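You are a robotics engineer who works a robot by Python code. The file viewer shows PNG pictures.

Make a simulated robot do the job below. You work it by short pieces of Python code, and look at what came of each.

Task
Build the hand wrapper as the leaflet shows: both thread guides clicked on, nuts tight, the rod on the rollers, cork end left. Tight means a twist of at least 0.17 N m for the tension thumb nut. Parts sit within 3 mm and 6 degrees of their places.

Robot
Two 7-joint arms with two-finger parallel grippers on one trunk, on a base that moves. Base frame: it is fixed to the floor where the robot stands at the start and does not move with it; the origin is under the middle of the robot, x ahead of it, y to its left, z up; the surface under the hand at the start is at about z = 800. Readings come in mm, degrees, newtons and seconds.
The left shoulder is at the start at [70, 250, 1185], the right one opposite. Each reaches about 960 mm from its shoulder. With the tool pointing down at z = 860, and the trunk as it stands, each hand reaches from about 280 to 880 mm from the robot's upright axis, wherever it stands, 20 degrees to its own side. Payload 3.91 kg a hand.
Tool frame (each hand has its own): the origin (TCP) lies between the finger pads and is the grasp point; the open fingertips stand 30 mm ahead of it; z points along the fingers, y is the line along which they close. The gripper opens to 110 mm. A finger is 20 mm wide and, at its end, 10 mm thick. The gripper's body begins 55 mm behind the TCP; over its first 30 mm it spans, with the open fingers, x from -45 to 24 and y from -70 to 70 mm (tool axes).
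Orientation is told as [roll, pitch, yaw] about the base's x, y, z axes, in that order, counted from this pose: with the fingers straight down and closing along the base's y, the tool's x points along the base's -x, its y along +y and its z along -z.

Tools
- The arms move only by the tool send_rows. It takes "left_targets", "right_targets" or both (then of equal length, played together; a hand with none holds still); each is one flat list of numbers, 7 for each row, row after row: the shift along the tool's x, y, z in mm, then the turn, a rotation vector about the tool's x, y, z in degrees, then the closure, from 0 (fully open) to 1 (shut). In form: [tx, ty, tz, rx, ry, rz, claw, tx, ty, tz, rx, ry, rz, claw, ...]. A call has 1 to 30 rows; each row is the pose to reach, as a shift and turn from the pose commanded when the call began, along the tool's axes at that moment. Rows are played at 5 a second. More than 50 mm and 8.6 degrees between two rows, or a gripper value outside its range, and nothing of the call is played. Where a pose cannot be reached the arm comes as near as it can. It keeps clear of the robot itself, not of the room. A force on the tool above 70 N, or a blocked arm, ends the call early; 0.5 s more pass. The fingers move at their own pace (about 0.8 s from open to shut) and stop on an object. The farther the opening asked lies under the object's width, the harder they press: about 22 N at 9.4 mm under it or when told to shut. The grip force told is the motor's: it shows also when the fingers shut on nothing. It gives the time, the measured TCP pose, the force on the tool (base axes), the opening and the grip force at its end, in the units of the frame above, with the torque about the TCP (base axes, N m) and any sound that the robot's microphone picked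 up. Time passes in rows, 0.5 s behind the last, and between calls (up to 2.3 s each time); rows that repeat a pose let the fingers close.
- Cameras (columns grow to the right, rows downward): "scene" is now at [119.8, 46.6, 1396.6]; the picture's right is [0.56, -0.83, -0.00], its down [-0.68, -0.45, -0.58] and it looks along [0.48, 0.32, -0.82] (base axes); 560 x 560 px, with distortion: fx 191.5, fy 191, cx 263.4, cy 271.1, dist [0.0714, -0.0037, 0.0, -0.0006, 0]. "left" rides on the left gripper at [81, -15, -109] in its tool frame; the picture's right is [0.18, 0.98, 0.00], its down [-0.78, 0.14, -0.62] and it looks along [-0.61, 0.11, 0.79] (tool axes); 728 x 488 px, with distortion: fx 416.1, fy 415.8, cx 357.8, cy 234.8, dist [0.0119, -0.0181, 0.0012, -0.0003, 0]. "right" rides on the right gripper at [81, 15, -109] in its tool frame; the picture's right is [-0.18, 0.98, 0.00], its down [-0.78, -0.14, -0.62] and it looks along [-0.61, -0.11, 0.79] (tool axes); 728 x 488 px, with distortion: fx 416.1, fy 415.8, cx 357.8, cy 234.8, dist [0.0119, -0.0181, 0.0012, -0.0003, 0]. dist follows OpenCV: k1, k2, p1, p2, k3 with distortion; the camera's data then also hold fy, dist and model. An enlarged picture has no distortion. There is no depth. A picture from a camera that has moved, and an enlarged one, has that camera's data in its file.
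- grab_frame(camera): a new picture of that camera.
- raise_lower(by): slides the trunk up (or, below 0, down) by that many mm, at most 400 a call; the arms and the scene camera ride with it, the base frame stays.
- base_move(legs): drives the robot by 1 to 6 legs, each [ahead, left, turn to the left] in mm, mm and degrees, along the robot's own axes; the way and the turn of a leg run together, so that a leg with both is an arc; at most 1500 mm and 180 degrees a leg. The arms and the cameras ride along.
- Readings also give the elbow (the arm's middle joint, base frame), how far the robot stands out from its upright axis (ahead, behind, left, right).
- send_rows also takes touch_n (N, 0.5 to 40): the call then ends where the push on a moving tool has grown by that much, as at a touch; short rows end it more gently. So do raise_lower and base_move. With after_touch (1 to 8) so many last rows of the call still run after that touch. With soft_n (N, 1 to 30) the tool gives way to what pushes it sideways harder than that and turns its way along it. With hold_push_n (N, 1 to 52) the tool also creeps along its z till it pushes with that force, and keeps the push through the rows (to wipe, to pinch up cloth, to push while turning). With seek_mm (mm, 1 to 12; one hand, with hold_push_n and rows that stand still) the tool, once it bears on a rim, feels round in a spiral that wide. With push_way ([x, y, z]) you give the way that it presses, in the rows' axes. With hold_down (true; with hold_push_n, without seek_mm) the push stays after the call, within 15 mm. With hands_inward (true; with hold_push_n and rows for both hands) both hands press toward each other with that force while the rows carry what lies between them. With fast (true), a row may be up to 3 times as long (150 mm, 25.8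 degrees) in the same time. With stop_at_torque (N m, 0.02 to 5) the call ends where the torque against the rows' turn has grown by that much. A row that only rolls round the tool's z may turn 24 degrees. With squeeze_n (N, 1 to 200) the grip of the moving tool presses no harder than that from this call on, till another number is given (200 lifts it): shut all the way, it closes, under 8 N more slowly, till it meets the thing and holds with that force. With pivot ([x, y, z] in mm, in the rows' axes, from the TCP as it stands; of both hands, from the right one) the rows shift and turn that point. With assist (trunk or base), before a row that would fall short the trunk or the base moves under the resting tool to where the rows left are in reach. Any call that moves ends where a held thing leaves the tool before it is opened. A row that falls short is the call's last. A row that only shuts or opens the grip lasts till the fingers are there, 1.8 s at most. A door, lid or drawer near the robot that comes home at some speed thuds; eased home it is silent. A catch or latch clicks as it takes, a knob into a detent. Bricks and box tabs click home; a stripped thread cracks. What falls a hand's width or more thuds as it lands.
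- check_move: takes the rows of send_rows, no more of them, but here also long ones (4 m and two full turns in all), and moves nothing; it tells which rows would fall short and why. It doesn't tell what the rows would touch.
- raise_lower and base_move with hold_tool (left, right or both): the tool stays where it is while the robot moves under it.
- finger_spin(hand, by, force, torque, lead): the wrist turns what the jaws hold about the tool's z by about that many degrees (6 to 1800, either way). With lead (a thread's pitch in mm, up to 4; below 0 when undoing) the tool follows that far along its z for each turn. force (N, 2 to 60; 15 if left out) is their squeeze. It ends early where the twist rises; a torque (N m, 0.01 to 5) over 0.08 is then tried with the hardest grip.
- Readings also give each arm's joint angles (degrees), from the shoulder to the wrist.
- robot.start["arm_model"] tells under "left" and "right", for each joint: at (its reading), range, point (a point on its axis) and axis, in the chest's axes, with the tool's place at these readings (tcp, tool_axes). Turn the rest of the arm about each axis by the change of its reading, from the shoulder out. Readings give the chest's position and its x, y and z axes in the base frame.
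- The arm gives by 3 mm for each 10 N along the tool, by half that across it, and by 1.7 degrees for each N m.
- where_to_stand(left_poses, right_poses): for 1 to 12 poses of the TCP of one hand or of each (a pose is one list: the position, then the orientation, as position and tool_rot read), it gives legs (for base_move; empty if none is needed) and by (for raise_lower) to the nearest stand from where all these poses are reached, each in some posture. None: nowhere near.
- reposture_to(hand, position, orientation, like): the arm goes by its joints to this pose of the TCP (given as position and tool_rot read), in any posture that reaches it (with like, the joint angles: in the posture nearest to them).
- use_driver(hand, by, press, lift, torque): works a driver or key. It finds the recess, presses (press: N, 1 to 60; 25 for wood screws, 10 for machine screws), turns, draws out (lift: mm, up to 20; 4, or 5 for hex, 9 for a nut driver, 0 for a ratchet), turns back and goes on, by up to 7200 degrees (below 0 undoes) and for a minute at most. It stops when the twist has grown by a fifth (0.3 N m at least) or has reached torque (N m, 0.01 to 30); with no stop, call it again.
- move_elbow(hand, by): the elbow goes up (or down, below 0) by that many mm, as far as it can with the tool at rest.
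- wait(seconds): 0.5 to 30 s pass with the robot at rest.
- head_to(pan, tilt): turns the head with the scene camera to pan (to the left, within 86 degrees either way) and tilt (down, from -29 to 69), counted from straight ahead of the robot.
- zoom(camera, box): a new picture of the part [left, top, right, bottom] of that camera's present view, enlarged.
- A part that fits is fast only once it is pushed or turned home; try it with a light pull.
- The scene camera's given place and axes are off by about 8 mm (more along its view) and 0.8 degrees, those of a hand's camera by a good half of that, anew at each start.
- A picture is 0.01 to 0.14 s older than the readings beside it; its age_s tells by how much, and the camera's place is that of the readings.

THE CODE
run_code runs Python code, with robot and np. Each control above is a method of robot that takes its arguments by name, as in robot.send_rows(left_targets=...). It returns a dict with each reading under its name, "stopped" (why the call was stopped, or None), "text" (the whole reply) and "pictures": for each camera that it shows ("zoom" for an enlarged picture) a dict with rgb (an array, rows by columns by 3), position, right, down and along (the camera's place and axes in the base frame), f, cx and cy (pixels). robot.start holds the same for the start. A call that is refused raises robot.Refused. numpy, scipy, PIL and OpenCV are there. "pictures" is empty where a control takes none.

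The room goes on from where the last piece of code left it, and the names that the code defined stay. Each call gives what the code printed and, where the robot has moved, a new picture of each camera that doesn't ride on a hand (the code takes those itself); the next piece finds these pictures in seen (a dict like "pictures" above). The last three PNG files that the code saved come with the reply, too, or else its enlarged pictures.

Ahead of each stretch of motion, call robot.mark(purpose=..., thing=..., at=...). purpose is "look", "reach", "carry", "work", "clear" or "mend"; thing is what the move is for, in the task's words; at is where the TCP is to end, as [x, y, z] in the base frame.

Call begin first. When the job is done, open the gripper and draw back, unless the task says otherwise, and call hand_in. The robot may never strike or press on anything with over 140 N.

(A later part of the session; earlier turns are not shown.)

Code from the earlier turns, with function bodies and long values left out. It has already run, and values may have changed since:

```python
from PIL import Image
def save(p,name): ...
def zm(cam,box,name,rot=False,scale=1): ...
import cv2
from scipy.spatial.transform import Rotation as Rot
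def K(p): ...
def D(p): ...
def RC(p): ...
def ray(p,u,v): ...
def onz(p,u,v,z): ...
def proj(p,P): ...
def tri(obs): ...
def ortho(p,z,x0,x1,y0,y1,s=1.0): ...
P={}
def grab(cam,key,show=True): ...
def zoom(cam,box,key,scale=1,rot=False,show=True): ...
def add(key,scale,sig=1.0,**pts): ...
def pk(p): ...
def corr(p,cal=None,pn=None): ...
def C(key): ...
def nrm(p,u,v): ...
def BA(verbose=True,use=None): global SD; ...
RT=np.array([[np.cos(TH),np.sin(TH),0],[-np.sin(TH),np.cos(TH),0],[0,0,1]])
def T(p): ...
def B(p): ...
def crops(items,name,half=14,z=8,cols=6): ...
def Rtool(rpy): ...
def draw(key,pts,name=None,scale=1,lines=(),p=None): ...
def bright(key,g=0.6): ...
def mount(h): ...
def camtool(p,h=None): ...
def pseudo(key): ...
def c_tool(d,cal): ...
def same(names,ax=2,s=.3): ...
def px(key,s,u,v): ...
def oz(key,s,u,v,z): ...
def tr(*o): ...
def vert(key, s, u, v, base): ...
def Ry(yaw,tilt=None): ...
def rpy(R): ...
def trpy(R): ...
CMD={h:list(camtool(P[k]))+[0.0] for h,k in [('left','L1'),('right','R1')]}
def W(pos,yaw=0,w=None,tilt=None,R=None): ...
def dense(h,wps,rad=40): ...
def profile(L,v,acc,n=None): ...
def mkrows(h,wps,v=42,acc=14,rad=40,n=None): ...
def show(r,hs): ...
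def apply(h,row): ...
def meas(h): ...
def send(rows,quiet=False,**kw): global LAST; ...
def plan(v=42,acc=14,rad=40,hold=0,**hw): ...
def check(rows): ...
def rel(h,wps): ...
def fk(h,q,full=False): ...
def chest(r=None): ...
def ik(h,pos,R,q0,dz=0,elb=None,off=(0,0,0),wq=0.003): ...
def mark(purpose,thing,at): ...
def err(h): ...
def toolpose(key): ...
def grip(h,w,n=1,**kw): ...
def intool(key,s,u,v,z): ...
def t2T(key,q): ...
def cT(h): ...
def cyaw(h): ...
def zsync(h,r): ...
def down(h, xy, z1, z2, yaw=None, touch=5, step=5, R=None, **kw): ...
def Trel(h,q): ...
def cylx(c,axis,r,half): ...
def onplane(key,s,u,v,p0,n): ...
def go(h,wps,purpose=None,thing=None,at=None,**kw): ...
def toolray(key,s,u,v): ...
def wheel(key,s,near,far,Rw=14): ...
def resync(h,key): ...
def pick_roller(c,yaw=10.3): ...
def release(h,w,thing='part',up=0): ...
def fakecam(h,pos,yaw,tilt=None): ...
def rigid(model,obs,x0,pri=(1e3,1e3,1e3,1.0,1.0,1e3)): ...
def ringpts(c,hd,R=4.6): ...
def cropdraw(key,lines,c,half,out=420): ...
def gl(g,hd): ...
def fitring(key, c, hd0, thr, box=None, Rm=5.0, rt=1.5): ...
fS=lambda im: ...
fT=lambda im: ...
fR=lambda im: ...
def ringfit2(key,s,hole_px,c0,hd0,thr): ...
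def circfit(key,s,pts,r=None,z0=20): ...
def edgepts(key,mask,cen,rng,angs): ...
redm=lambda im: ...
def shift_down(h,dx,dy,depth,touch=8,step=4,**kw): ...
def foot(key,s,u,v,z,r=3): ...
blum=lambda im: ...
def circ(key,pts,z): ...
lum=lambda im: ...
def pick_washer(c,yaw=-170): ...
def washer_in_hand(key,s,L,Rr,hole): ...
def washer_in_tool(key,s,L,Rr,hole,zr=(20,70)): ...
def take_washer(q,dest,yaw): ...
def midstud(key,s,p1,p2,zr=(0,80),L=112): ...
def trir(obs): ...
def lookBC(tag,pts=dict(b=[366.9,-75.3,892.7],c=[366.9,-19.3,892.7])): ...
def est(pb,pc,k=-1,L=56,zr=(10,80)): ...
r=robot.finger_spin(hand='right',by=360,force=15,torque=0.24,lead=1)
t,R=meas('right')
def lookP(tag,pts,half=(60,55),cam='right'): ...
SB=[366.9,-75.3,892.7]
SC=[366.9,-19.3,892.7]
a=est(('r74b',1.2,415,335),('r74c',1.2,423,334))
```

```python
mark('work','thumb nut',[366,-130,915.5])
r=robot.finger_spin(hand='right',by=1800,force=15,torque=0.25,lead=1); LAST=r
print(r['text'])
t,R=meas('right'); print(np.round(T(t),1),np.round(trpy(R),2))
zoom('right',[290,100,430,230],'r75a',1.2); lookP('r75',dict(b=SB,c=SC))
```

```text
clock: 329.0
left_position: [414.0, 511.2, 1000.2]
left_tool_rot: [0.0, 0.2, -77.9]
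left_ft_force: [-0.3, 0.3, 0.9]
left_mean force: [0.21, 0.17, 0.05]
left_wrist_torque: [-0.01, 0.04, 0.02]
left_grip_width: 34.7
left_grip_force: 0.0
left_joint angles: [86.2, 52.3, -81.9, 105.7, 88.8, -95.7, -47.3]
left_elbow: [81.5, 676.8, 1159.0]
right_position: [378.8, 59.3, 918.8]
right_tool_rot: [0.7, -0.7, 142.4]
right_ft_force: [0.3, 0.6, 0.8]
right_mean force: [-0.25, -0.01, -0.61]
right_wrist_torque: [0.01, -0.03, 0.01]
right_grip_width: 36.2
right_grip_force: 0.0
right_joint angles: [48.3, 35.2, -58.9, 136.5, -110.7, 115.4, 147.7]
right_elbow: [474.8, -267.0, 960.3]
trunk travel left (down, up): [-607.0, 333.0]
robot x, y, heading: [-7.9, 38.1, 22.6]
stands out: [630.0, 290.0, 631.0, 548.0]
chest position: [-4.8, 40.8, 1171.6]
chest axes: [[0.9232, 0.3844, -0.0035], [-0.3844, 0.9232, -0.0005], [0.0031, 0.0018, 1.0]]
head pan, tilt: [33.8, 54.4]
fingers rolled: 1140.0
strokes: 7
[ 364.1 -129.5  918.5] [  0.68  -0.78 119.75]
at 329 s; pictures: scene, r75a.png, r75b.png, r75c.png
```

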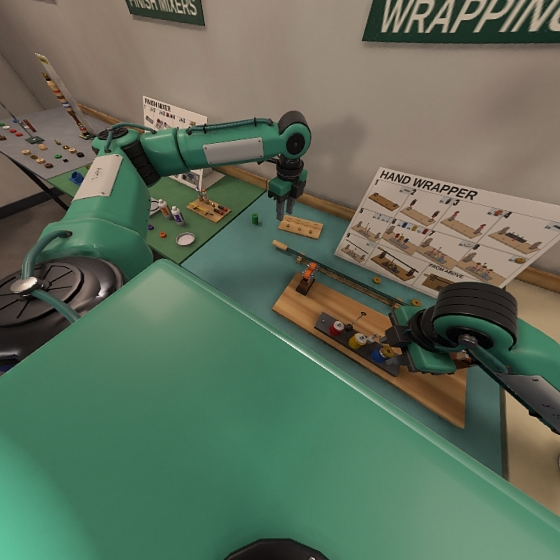

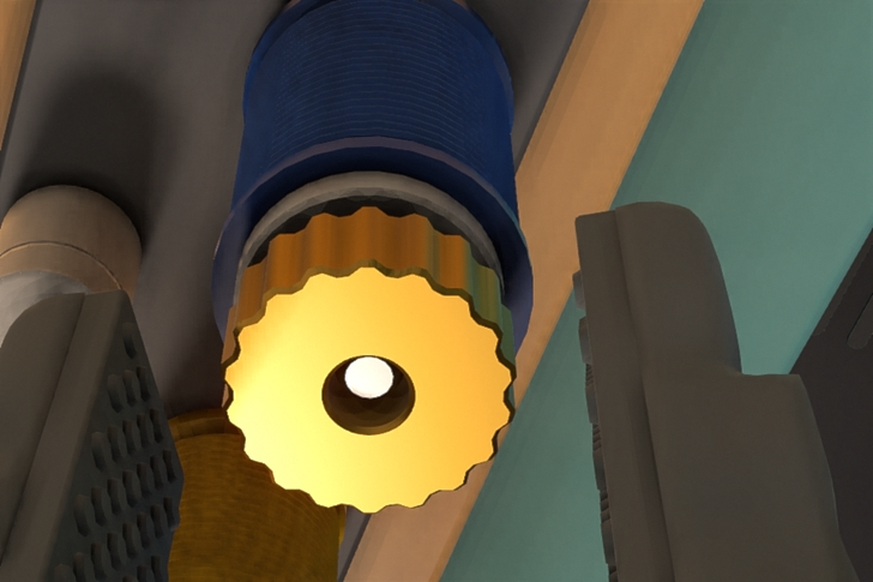

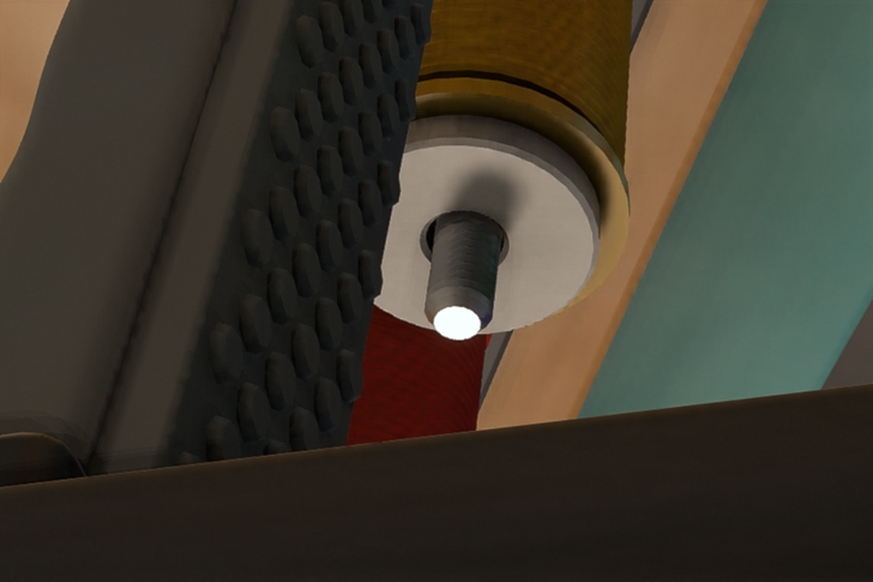

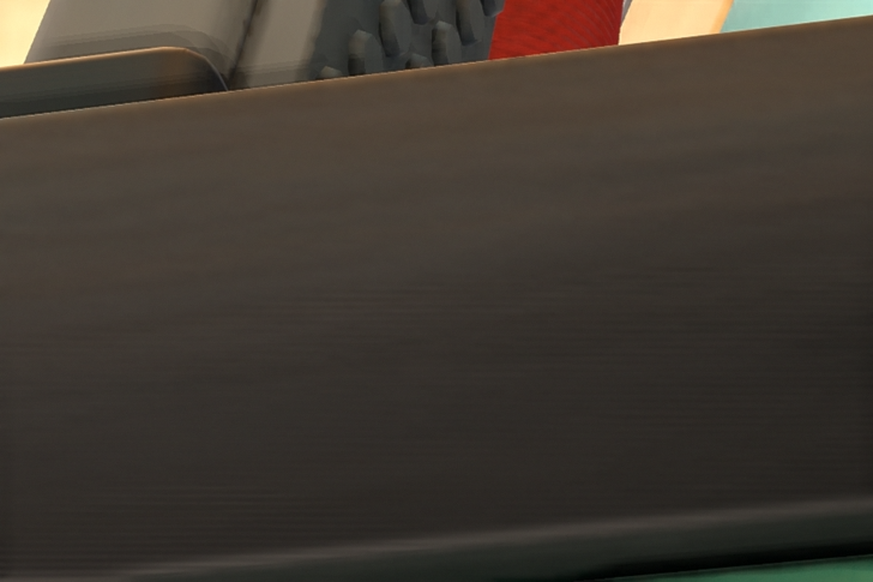

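```python
print(T(r['right_elbow']), r['stopped'])
for z in (21,22,23): print(z,np.round(intool('r75a',1.2,368,395,z),2),np.linalg.norm(intool('r75a',1.2,222,390,z+.4)-intool('r75a',1.2,516,392,z+.4)))
h=intool('r75a',1.2,368,395,22.3)
z=min(np.arange(20,30,.05),key=lambda z:np.linalg.norm(intool('r75a',1.2,369,376,z)[:2]-h[:2])); print('tip below top',z-22.3)
grab('scene','s75',False); zoom('scene',[380,250,560,430],'s75a',1.5); grab('right','r75',True)
```

```text
[ 327.66 -467.78  960.3 ] None
21 [ 0.85 -0.58 21.  ] 23.862600164462286
22 [ 0.26 -0.74 22.  ] 24.046328092941838
23 [-0.34 -0.89 23.  ] 24.23005602142138
tip below top 3.0000000000000746
at 329 s; pictures: s75a.png, r75.png
```

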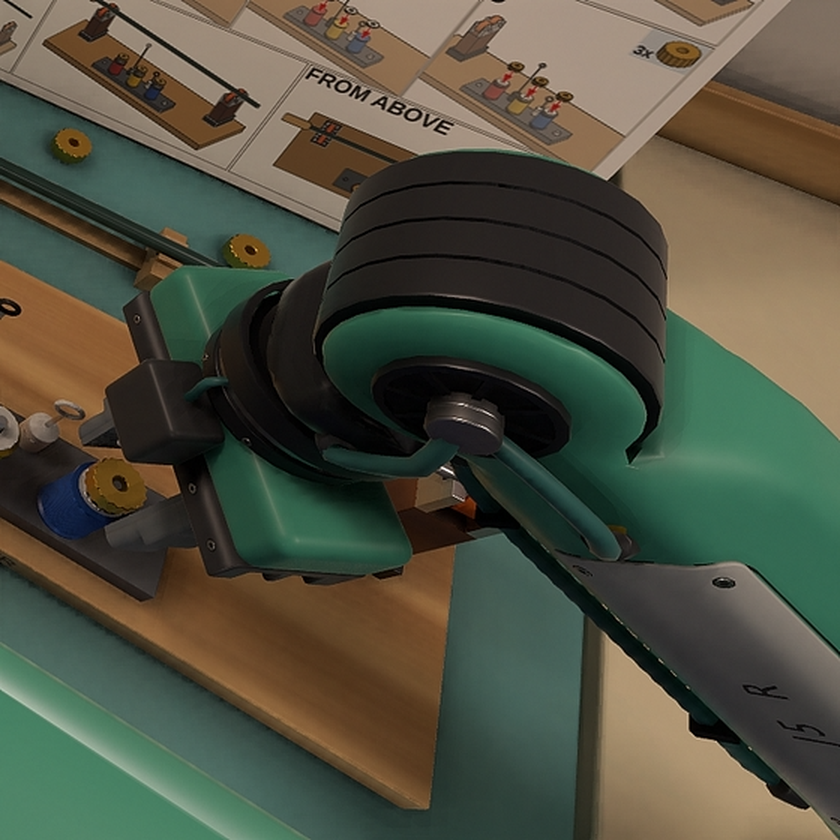

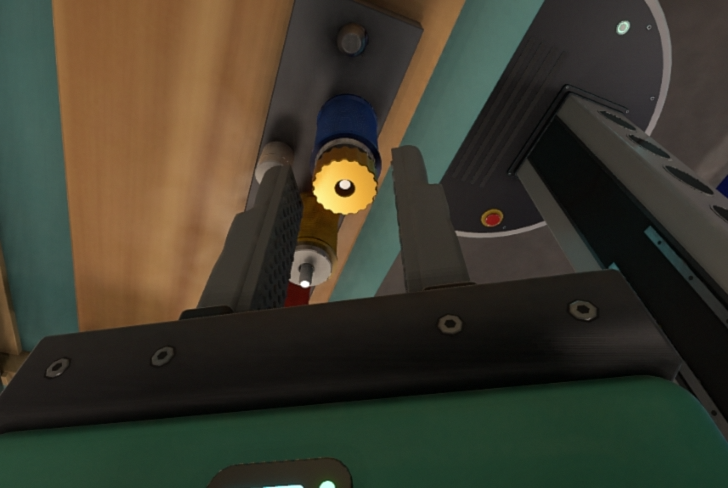

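```python
t,R=toolpose('r75'); CMD['right']=[t.copy(),R.copy(),1-36/110]
c=1-34/110
rows=np.array([[0,0,0,0,0,-24*(i+1),c] for i in range(9)],float)
print(check({'right':rows}))
test=np.array([[0,0,0.07*(i+1),0,0,-24*(i+1),c] for i in range(5)],float)
print(check({'right':test}))
mark('work','thumb nut',cT('right'))
r=send({'right':rows})
zoom('right',[290,100,430,230],'r76a',1.2)
```

```text
every row is in reach
every row is in reach
right pos [ 367.1 -130.2  917.6] rot [ -0.1   1.  -24.6] cmd [ 364.1 -129.5  918.5] F [-0.5  0.9  0.2] M [ 0.03  0.02 -0.02] w 34.2 0.0 J [  76   42  -88  136 -102   92  -61] elb [ 371 -502 1096]
t 331.2 stopped: None chest z 1171.6 {"right joints allow a turn about the tool's z of": [240.0, -110.0]}
  camTCP [ 365.3 -129.2  918. ] [ -0.03   0.89 -24.44]
at 331 s; pictures: scene, r76a.png
```

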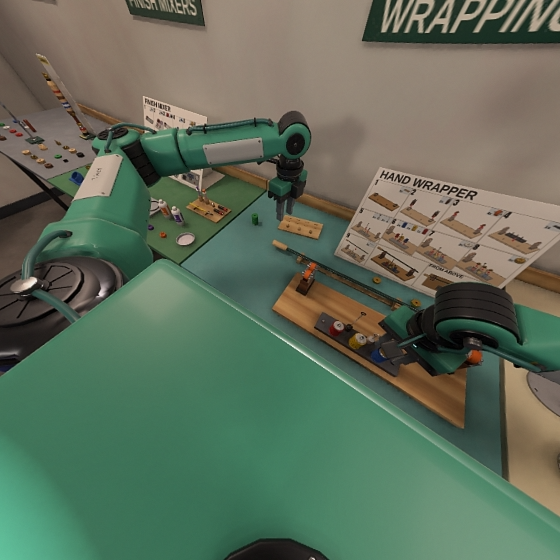

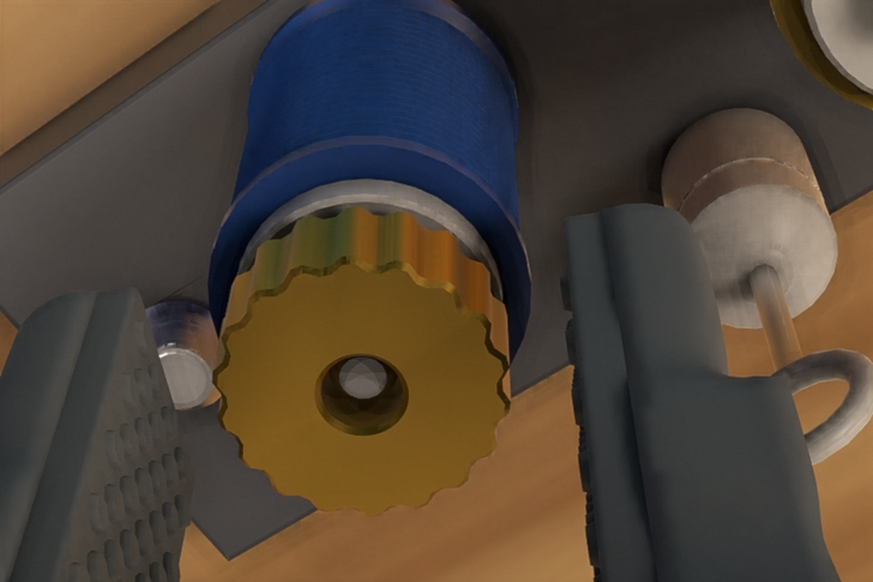

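```python
def level(h,key,zp=27,dxy=(0,0),dz=0):
    # row that makes the tool vertical about the point zp ahead of the TCP
    t,R=toolpose(key); zt=R.T@np.array([0,0,-1.]); ax=np.cross([0,0,1.],zt); ang=np.degrees(np.arcsin(np.linalg.norm(ax))); rv=ax/np.linalg.norm(ax)*ang
    Rm=Rot.from_rotvec(np.radians(rv)).as_matrix(); sh=np.array([0,0,zp])-Rm@np.array([0,0,zp])+np.array([dxy[0],dxy[1],dz])
    return list(sh)+list(rv)
def fwd(h,deg,step=24,stop=0.1,lead=1.0,sq=15,hold=0,quiet=True):
    n=int(np.ceil(deg/step)); a=np.linspace(0,deg,n+1)[1:]
    rows=[[0,0,0,0,0,0,1.0]]+[[0,0,lead*x/360,0,0,x,1.0] for x in a]; rows+=[rows[-1]]*hold
    r=send({h:np.array(rows,float)},quiet=True,stop_at_torque=stop,squeeze_n=sq); line(h,r,'fwd'); return r
def back(h,deg,w=33,d=(0,0,0)):
    n=int(np.ceil(deg/24)); a=np.linspace(0,deg,n+1)[1:]; c=1-w/110
    rows=[[0,0,0,0,0,0,c]]+[[d[0]*x/deg,d[1]*x/deg,d[2]*x/deg,0,0,-x,c] for x in a]
    r=send({h:np.array(rows,float)},quiet=True); line(h,r,'back'); return r
def line(h,r,tag=''):
    print(tag,'t',r['clock'],'pos',np.round(T(r[h+'_position']),1),'rot',np.round(trpy(Rtool(r[h+'_tool_rot'])),1),'F',np.round(RT@np.array(r[h+'_ft_force']),1),'Mz',r[h+'_wrist_torque'][2],'w',r[h+'_grip_width'],r[h+'_grip_force'],'J7',r[h+'_joint angles'][6],'elb',r[h+'_elbow'][2],r['stopped'] or '', r.get('sound',''))
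resync('right','r76a'); CMD['right'][1]=toolpose('r76a')[1].copy()
row=level('right','r76a',dz=0.5); print(np.round(row,2))
mark('work','thumb nut',Trel('right',[0,0,2.5]))
r=send({'right':np.array([row+[1-33/110]])},quiet=True); line('right',r)
r=fwd('right',168)
if not r['stopped']:
    r=back('right',168)
zoom('right',[290,100,430,230],'r77a',1.2)
```

```text
resync by [ 1.29  0.25 -0.58] PN None
[ 0.42 -0.01  0.5  -0.03 -0.89  0.  ]
 t 332.0 pos [ 365.7 -128.1  917.1] rot [  0.   -0.1 -24.5] F [-0.2  0.7 -0.5] Mz 0.0 w 33.1 0.1 J7 -60.5 elb 1093.3  
fwd t 333.4 pos [ 364.3 -129.   916.3] rot [  0.    0.  -27.9] F [1.4 0.6 0. ] Mz -0.06 w 23.3 12.5 J7 -57.4 elb 1090.9 stopped in row 3 (right hand): the torque grew by the amount asked; the commanded pose is now the measured one
at 333 s; pictures: scene, r77a.png
```

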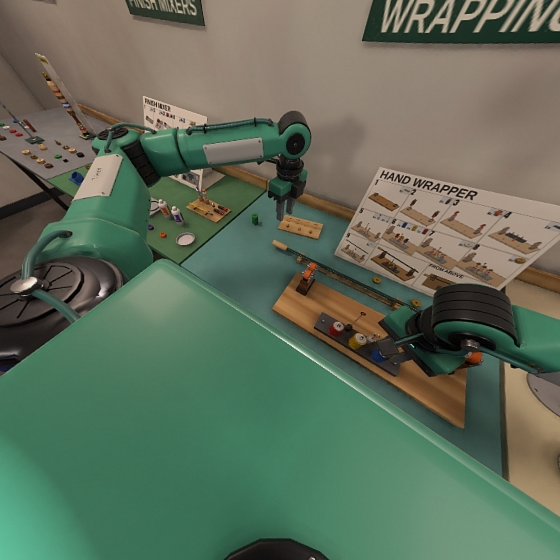

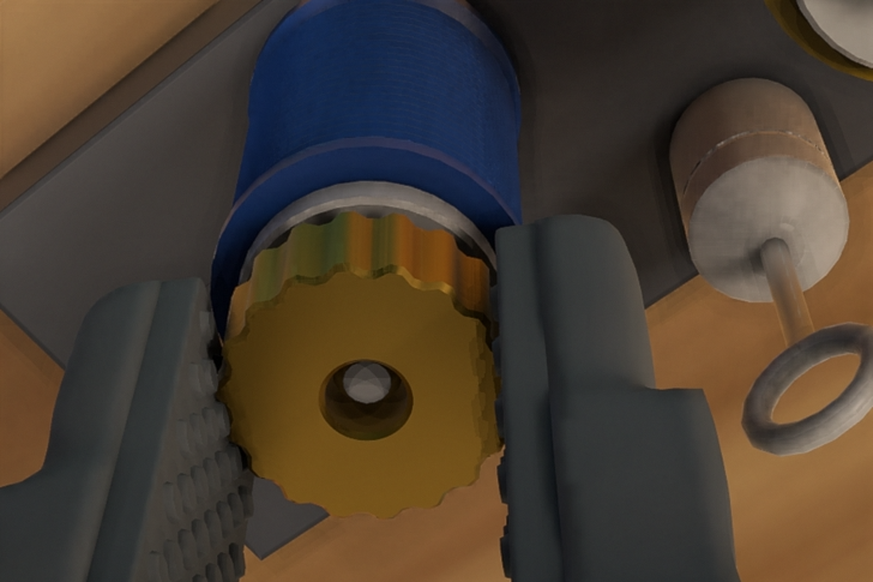

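```python
def prof(deg,step=24):
    n=int(np.ceil(deg/step+1)); w=np.ones(n); w[0]=w[-1]=0.5; return np.cumsum(w)/w.sum()*deg
def cyc(h,deg,first=False,w=33,lead=1.0,sq=12,d=(0,0,0),bdeg=None,**kw):
    # (open, roll back,) shut, roll on
    c=1-w/110; rows=[]; b=0 if first else (deg if bdeg is None else bdeg); d=np.array(d,float)
    if not first:
        rows+=[[0,0,0,0,0,0,c]]+[[*(d*x/b),0,0,-x,c] for x in prof(b)]+[[*d,0,0,-b,c]]+[[*d,0,0,-b,1.0]]
    rows+=[[d[0],d[1],d[2]+lead*x/360,0,0,x-b,1.0] for x in prof(deg)]
    r=send({h:np.array(rows,float)},quiet=True,squeeze_n=sq,**kw); line(h,r,'cyc'); return r
t,R=meas('right'); CMD['right']=[t.copy(),R.copy(),1.0]
r=cyc('right',165,first=True)
zoom('right',[290,100,430,230],'r78a',1.2)
r=cyc('right',165)
zoom('right',[290,100,430,230],'r78b',1.2)
```

```text
cyc t 335.5 pos [ 365.4 -128.7  915.6] rot [  0.1   0.1 167.5] F [0.7 0.5 0. ] Mz 0.02 w 23.3 11.0 J7 105.7 elb 1051.5  
cyc t 340.6 pos [ 364.4 -130.7  916.3] rot [ -0.1  -0.2 167.4] F [-1.2  1.4  2. ] Mz 0.01 w 23.3 11.2 J7 105.5 elb 1052.8
at 341 s; pictures: scene, r78a.png, r78b.png
```

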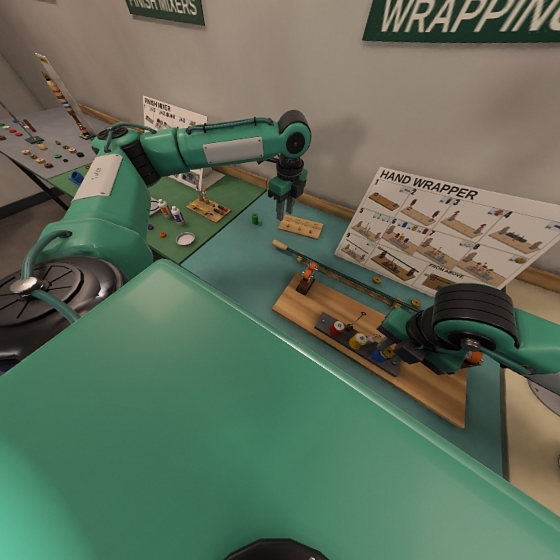

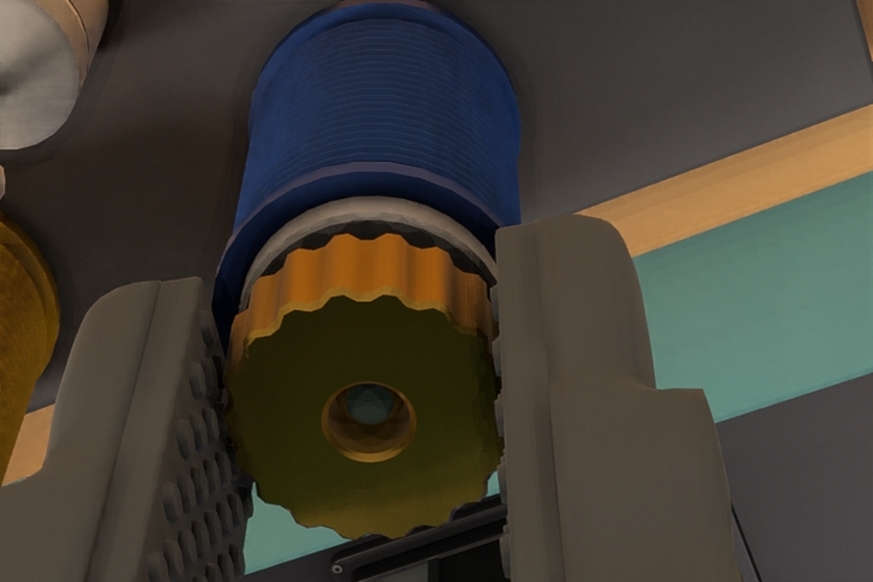

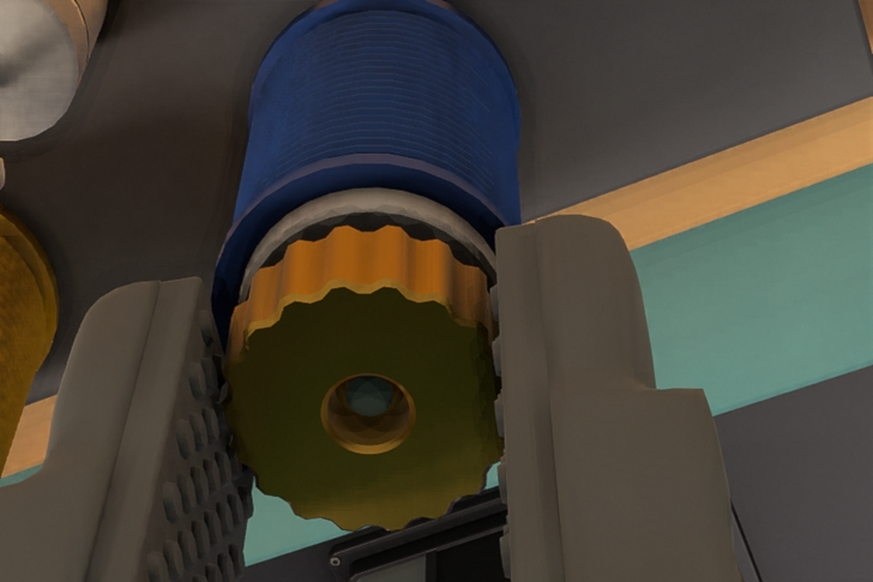

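```python
def crop(key,c,half=70,z=3,g=0.6):
    im=np.asarray(P[key]['rgb']).astype(np.float32); u,v=c[0]/1.2,c[1]/1.2
    M=np.array([[z,0,half*z-z*u],[0,z,half*z-z*v]]); o=cv2.warpAffine(im,M,(2*half*z,2*half*z),flags=cv2.INTER_CUBIC)
    o=np.clip(o/np.percentile(o,99.5),0,1)**g*255; return o.astype(np.uint8)
ims=[crop(k,c,half=50,z=4) for k,c in [('r74a',(369,414)),('r75a',(368,395)),('r76a',(362,395)),('r77a',(366,400)),('r78a',(369,422)),('r78b',(368,414))]]
Image.fromarray(np.vstack([np.hstack(ims[:3]),np.hstack(ims[3:])])).save('cmp1.png')
ims=[crop(k,c,half=140,z=2) for k,c in [('r74a',(369,414-90)),('r78a',(369,422-90)),('r78b',(368,414-90))]]
Image.fromarray(np.hstack(ims)).save('cmp2.png')
zoom('scene',[362,332,402,372],'s78a',1.5)
print(LAST['text'])
```

```text
clock: 340.6
left_position: [414.0, 511.2, 1000.6]
left_tool_rot: [0.0, 0.2, -77.9]
left_ft_force: [0.4, -1.2, -0.1]
left_wrist_torque: [0.01, -0.01, -0.02]
left_grip_width: 34.7
left_grip_force: 0.0
left_joint angles: [86.3, 52.3, -81.8, 105.7, 88.9, -95.8, -47.3]
left_elbow: [81.5, 676.8, 1159.0]
right_position: [378.6, 58.1, 916.3]
right_tool_rot: [-0.1, -0.2, -169.9]
right_ft_force: [-1.6, 0.8, 2.0]
right_wrist_torque: [-0.02, 0.02, 0.01]
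right_grip_width: 23.3
right_grip_force: 11.2
right_joint angles: [67.3, 40.9, -79.1, 136.8, -104.8, 99.3, 105.5]
right_elbow: [519.2, -280.2, 1052.8]
right joints allow a turn about the tool's z of: [70.0, -280.0]
trunk travel left (down, up): [-608.0, 332.0]
robot x, y, heading: [-7.9, 38.1, 22.6]
stands out: [630.0, 290.0, 631.0, 571.0]
chest position: [-4.1, 40.4, 1172.1]
chest axes: [[0.9232, 0.3844, -0.0035], [-0.3844, 0.9232, -0.0005], [0.0031, 0.0018, 1.0]]
head pan, tilt: [33.8, 54.4]
at 341 s; pictures: cmp1.png, cmp2.png, s78a.png
```

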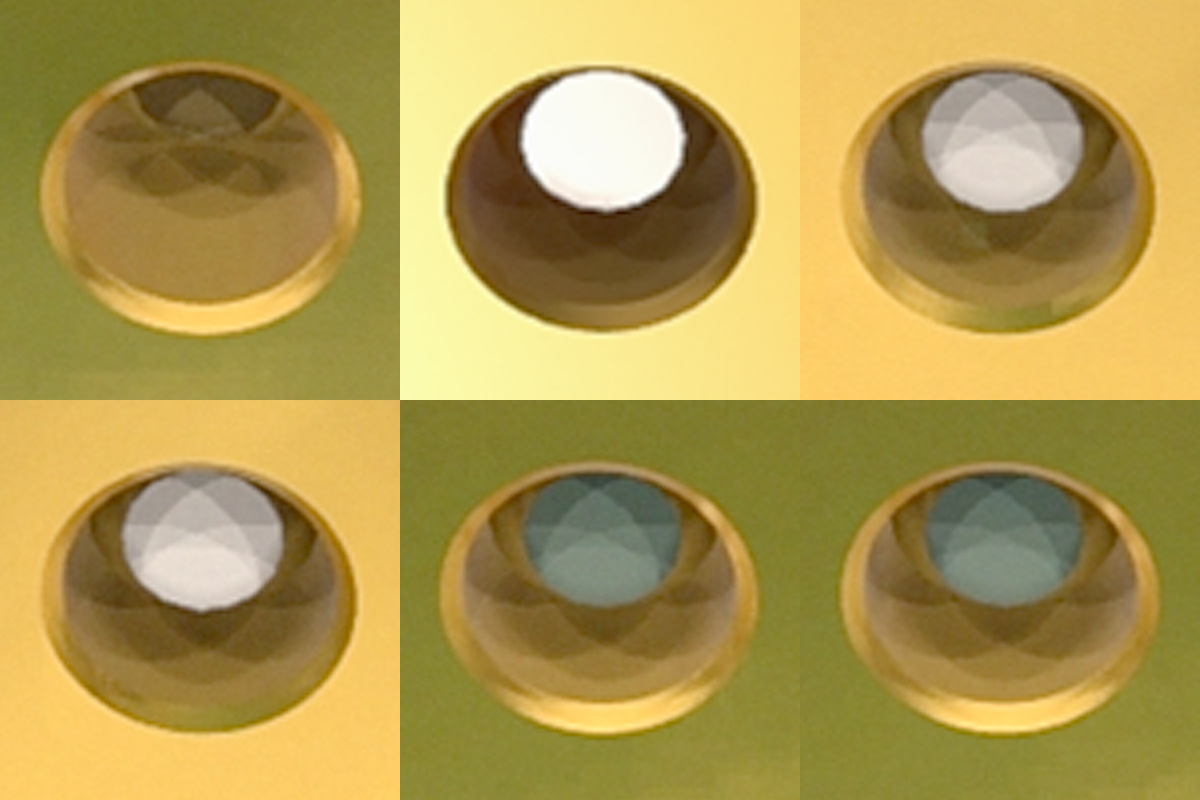

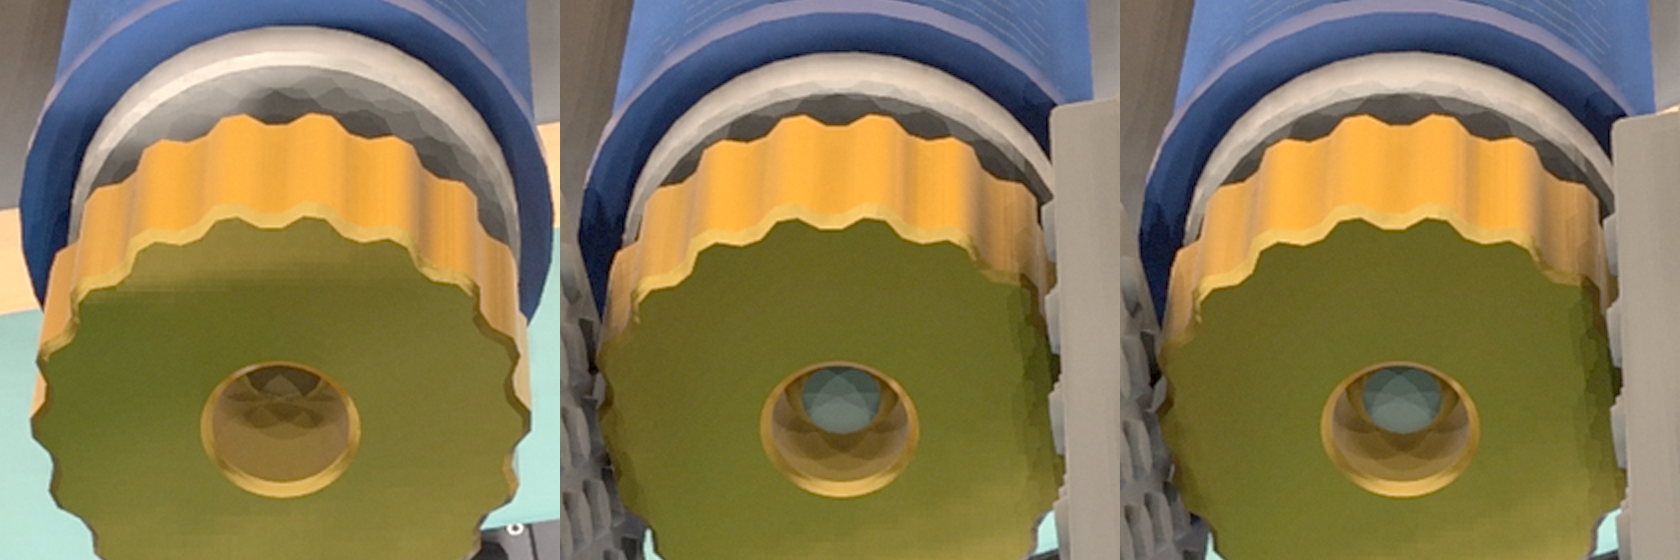

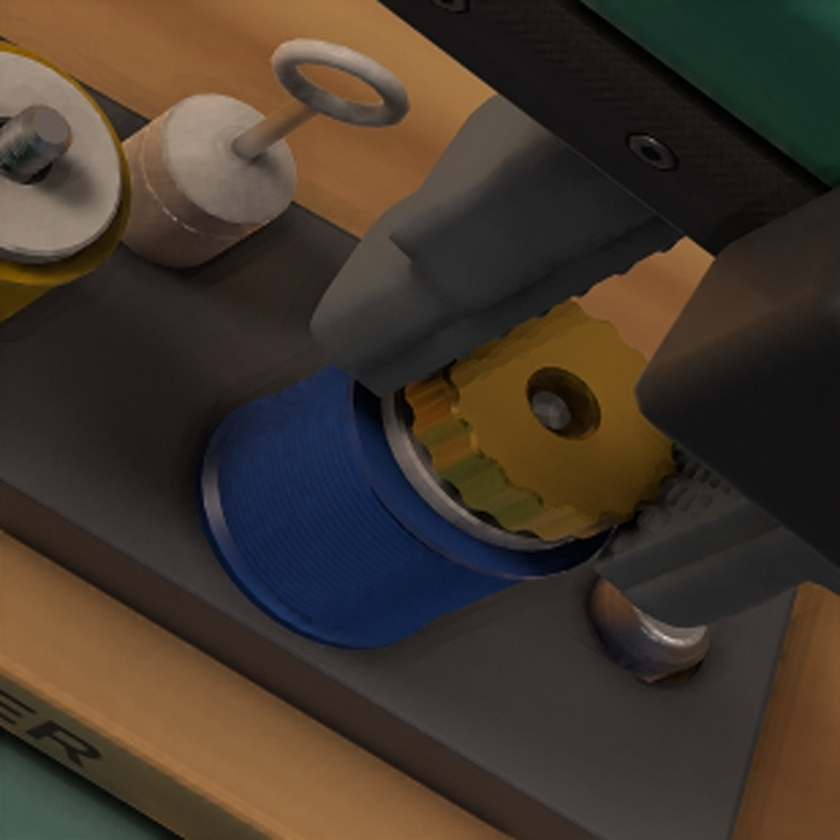

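```python
from scipy.ndimage import map_coordinates, gaussian_filter
def tool2px(key,q):
    # invert intool numerically (homography on a plane of constant z)
    z=q[0,2]; src=np.array([[100,100],[600,100],[600,400],[100,400]],float); dst=np.array([intool(key,1,u,v,z)[:2] for u,v in src])
    H,_=cv2.findHomography(dst,src); w=(H@np.c_[q[:,:2],np.ones(len(q))].T).T; return w[:,:2]/w[:,2:]
def unwrap(key,c,z,r0=9,r1=15):
    h=intool(key,1.2,*c,z); th=np.radians(np.arange(-180,180,0.5)); rs=np.arange(r0,r1,0.05)
    q=np.array([[h[0]+r*np.cos(a),h[1]+r*np.sin(a),z] for r in rs for a in th]); uv=tool2px(key,q); im=np.asarray(P[key]['rgb']).astype(float)
    return np.stack([map_coordinates(im[...,k],[uv[:,1],uv[:,0]],order=1) for k in range(3)],-1).reshape(len(rs),len(th),3)
L=[('r74a',(369,414),21.1),('r75a',(368,395),22.3),('r76a',(362,395),22.3),('r77a',(366,400),22),('r78a',(369,422),21.5),('r78b',(368,414),22)]
ims=[]
for k,c,z in L:
    o=unwrap(k,c,z); ims.append((np.clip(o/np.percentile(o,99),0,1)**.7*255).astype(np.uint8)); print(k,np.round(trpy(toolpose(k)[1]),1))
im=np.vstack(ims); im=cv2.resize(im,None,fx=2,fy=1.3)
for a in range(-180,181,30): cv2.line(im,((a+180)*4,0),((a+180)*4,im.shape[0]),(255,0,255),1)
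Image.fromarray(im).save('unw.png')
zoom('right',[310,130,390,200],'r78c',1.4)
```

```text
r74a [ -0.   -0.1 179.9]
r75a [  0.7  -0.8 119.7]
r76a [ -0.    0.9 -24.4]
r77a [ -0.   -0.1 -27.8]
r78a [  0.1   0.  167.4]
r78b [  0.1  -0.2 167.5]
at 341 s; pictures: unw.png, r78c.png
```

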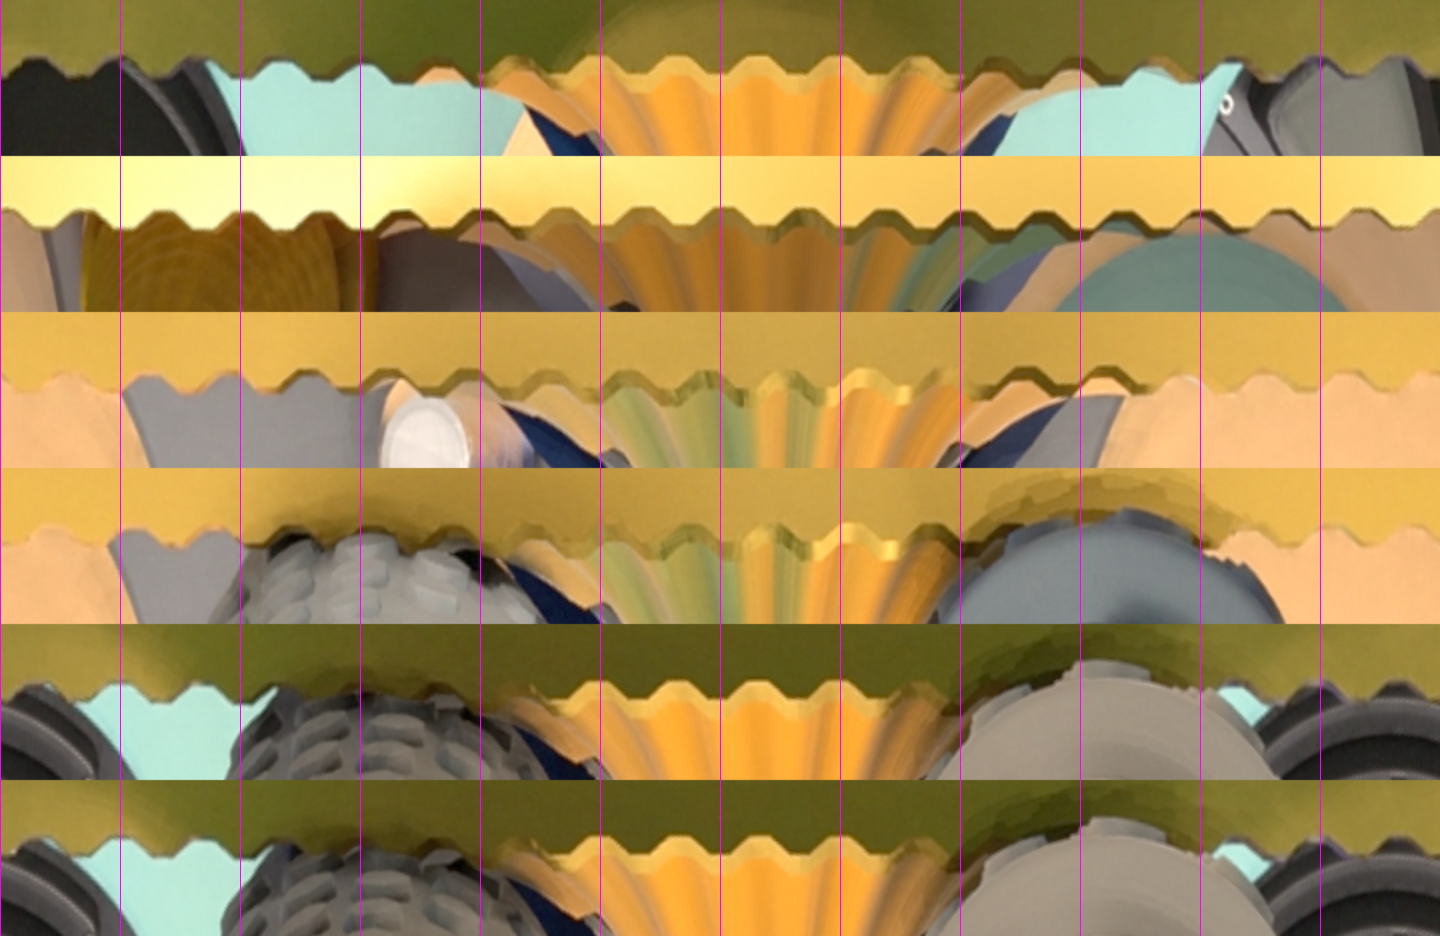

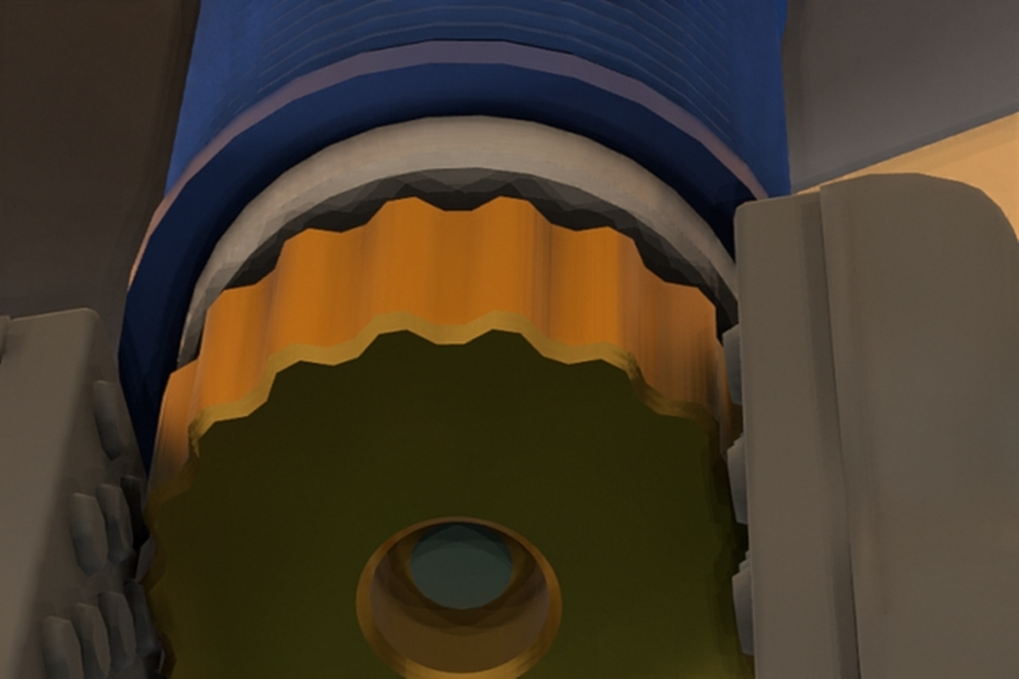

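```python
mark('work','thumb nut',cT('right'))
r=robot.finger_spin(hand='right',by=45,force=22,torque=0.25,lead=1); LAST=r
print('\n'.join(l for l in r['text'].split('\n') if not l.startswith('left')))
t,R=meas('right'); print(np.round(T(t),1),np.round(trpy(R),2))
zoom('right',[290,100,430,230],'r79a',1.2)
```

```text
clock: 352.0
right_position: [379.4, 59.2, 918.4]
right_tool_rot: [0.1, 0.0, 145.6]
right_ft_force: [0.5, 0.1, 0.4]
right_mean force: [0.57, -0.53, 0.61]
right_wrist_torque: [0.01, 0.01, 0.04]
right_grip_width: 36.4
right_grip_force: 0.1
right_joint angles: [55.1, 37.9, -66.3, 136.9, -108.9, 109.7, 146.9]
right_elbow: [492.0, -272.3, 989.8]
trunk travel left (down, up): [-606.0, 334.0]
robot x, y, heading: [-7.9, 38.1, 22.6]
stands out: [630.0, 290.0, 631.0, 561.0]
chest position: [-4.1, 40.4, 1172.3]
chest axes: [[0.9232, 0.3844, -0.0036], [-0.3844, 0.9232, -0.0005], [0.0031, 0.0018, 1.0]]
head pan, tilt: [33.8, 54.4]
fingers rolled: 45.0
strokes: 2
[ 365.1 -128.8  918.6] [  0.13  -0.02 122.99]
at 352 s; pictures: scene, r79a.png
```

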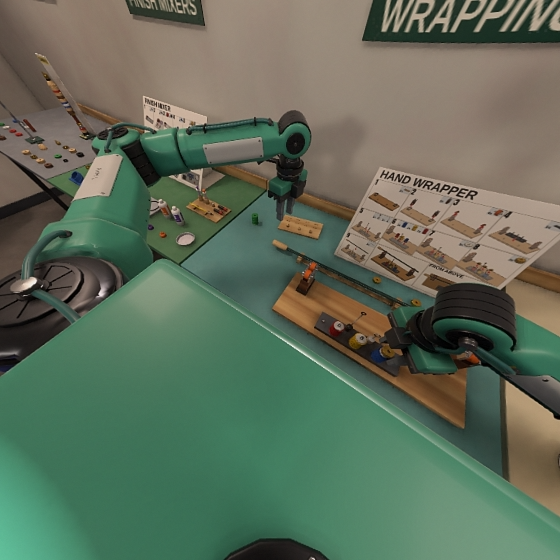

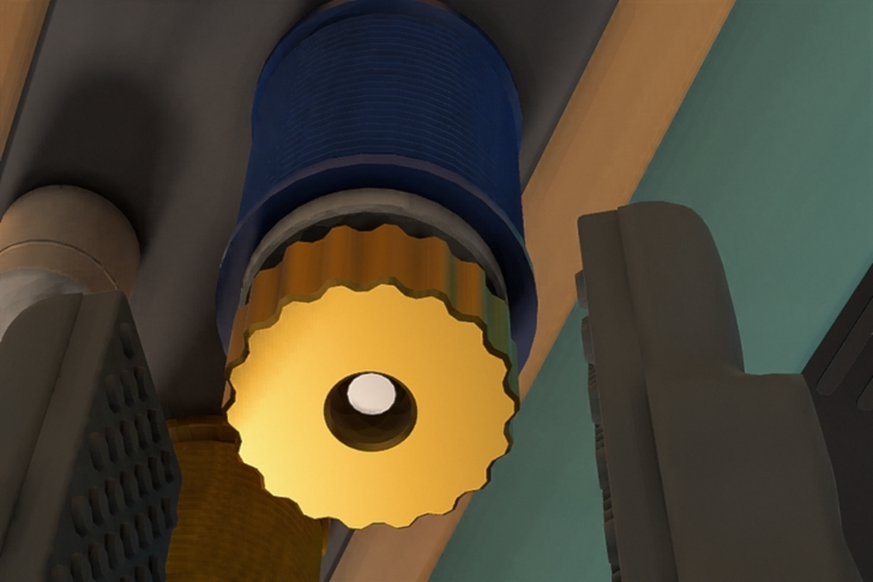

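```python
def phase(key,c,z=22):
    o=unwrap(key,c,z,10.9,12.6).sum(-1); th=np.arange(-180,180,0.5)
    # edge of the top face, far side, against the background + near side chamfer
    ref=unwrap(key,c,z,10.2,10.6).mean(0); d=np.linalg.norm(unwrap(key,c,z,11.4,12.0)-ref[None],axis=-1).mean(0)
    m=(np.abs(th)>135)|(np.abs(th)<45); 
    out=[]
    for mm in (np.abs(th)>140,np.abs(th)<40):
        x=d[mm]/ (gaussian_filter(d,30,mode='wrap')[mm]+1e-6); zc=np.sum((x-x.mean())*np.exp(1j*np.radians(th[mm])*18)); out.append(np.degrees(np.angle(zc))/18%20)
    yaw=trpy(toolpose(key)[1])[2]
    return np.round(out,1), np.round((np.array(out)-yaw)%20,1)
for k,c,z in L+[('r79a',(370,411),21.5)]: print(k,phase(k,c,z))
ims=[crop(k,c,half=50,z=4) for k,c in [('r75a',(368,395)),('r79a',(370,411))]]
Image.fromarray(np.hstack(ims)).save('cmp1.png')
print({k:v for k,v in r.items() if not k.startswith(('left','right'))and k not in('text','pictures')})
```

```text
r74a (array([8.8, 9. ]), array([8.9, 9.1]))
r75a (array([1.2, 0.3]), array([1.5, 0.6]))
r76a (array([16.5, 16.1]), array([1. , 0.5]))
r77a (array([12.8, 12.3]), array([0.6, 0.1]))
r78a (array([9.3, 9.2]), array([1.9, 1.8]))
r78b (array([9.6, 9.7]), array([2.1, 2.2]))
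r79a (array([8.1, 7.5]), array([5.1, 4.5]))
{'stopped': None, 'clock': 352.0, 'trunk travel left (down, up)': [-606.0, 334.0], 'robot x, y, heading': [-7.9, 38.1, 22.6], 'stands out': [630.0, 290.0, 631.0, 561.0], 'chest position': [-4.1, 40.4, 1172.3], 'chest axes': [[0.9232, 0.3844, -0.0036], [-0.3844, 0.9232, -0.0005], [0.0031, 0.0018, 1.0]], 'head pan, tilt': [33.8, 54.4], 'fingers rolled': 45.0, 'strokes': 2}
at 352 s; pictures: cmp1.png
```

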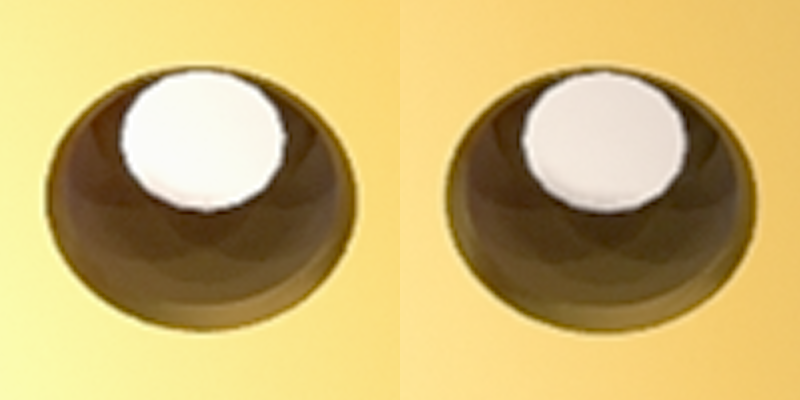

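```python
t,R=toolpose('r79a'); CMD['right']=[t.copy(),R.copy(),1-36/110]
print(intool('r79a',1.2,370,411,21.5))
mark('work','thumb nut',Trel('right',[0,0,1]))
c=1-33/110; b=100; d=np.array([-0.3,0,0.8])
rows=[[*(d*x/b),0,0,-x,c] for x in prof(b)]+[[*d,0,0,-b,c],[*d,0,0,-b,1.0]]
r=send({'right':np.array(rows,float)},quiet=True,squeeze_n=200); line('right',r)
zoom('right',[290,100,430,230],'r80a',1.2)
a=[1,3,6,10,14,18,22,26,30]
r=send({'right':np.array([[0,0,0,0,0,x,1.0] for x in a],float)},quiet=True,stop_at_torque=0.2); line('right',r)
zoom('right',[290,100,430,230],'r80b',1.2)
```

```text
[-0.97 -0.8  21.5 ]
 t 354.1 pos [ 364.3 -129.5  916.3] rot [   0.3    0.1 -136.8] F [ 0.5 -0.4  0. ] Mz 0.04 w 22.8 22.1 J7 51.4 elb 1076.3  
 t 355.5 pos [ 364.5 -130.1  916.5] rot [  -0.1   -0.2 -144.8] F [ 1.3  0.3 -0.3] Mz -0.13 w 22.7 22.3 J7 58.7 elb 1071.5 stopped in row 5 (right hand): the torque grew by the amount asked; the commanded pose is now the measured one
at 356 s; pictures: scene, r80a.png, r80b.png
```

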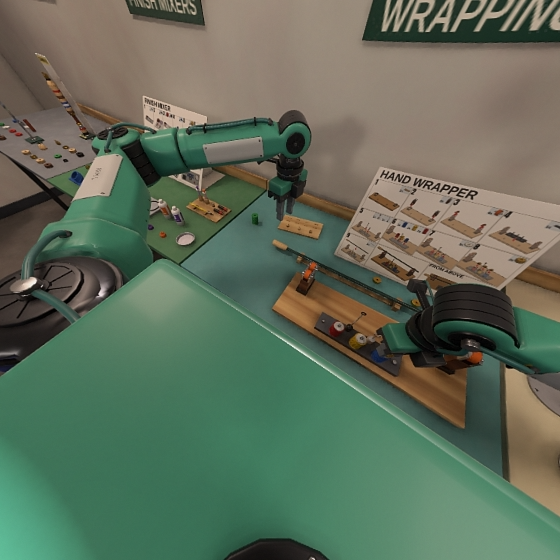

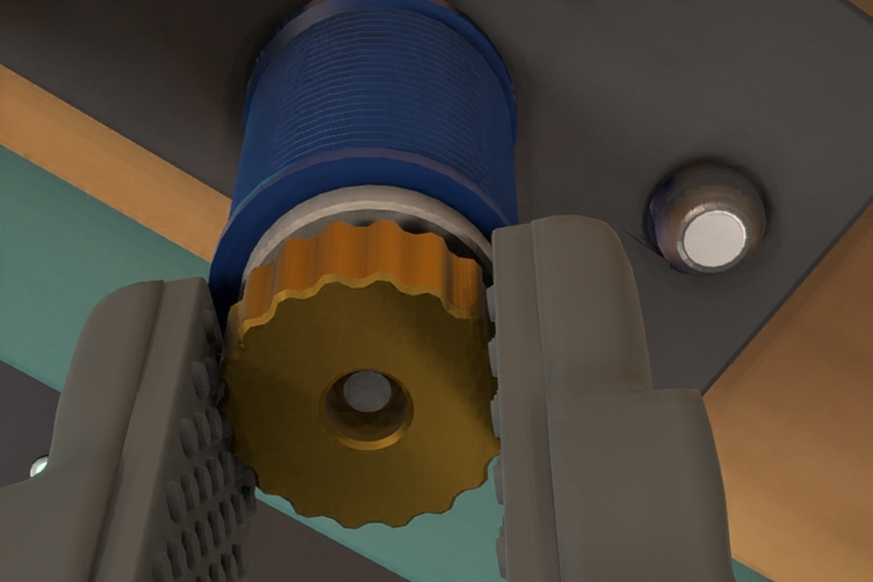

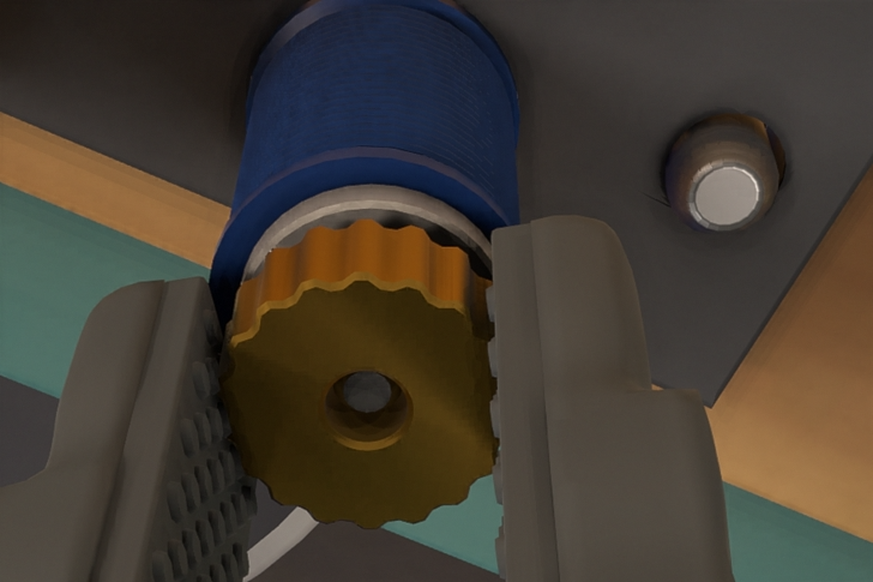

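```python
for k,c,z in [('r79a',(370,411),21.5),('r80a',(366,409),21.5),('r80b',(366,410),21.5)]: print(k,phase(k,c,z),np.round(trpy(toolpose(k)[1]),2))
ms=[robot.grab_frame(camera='right') for i in range(8)]
print([m.get('right_wrist_torque') for m in ms])
print(ms[0].keys())
```

```text
r79a (array([8.1, 7.5]), array([5.1, 4.5])) [  0.13  -0.02 122.99]
r80a (array([7.7, 7.9]), array([4.6, 4.8])) [   0.18    0.24 -136.91]
r80b (array([18.9, 19.8]), array([3.7, 4.6])) [  -0.12   -0.21 -144.81]
[None, None, None, None, None, None, None, None]
dict_keys(['stopped', 'text', 'taken', 'pictures'])
at 356 s; pictures: none, as the robot has not moved
```

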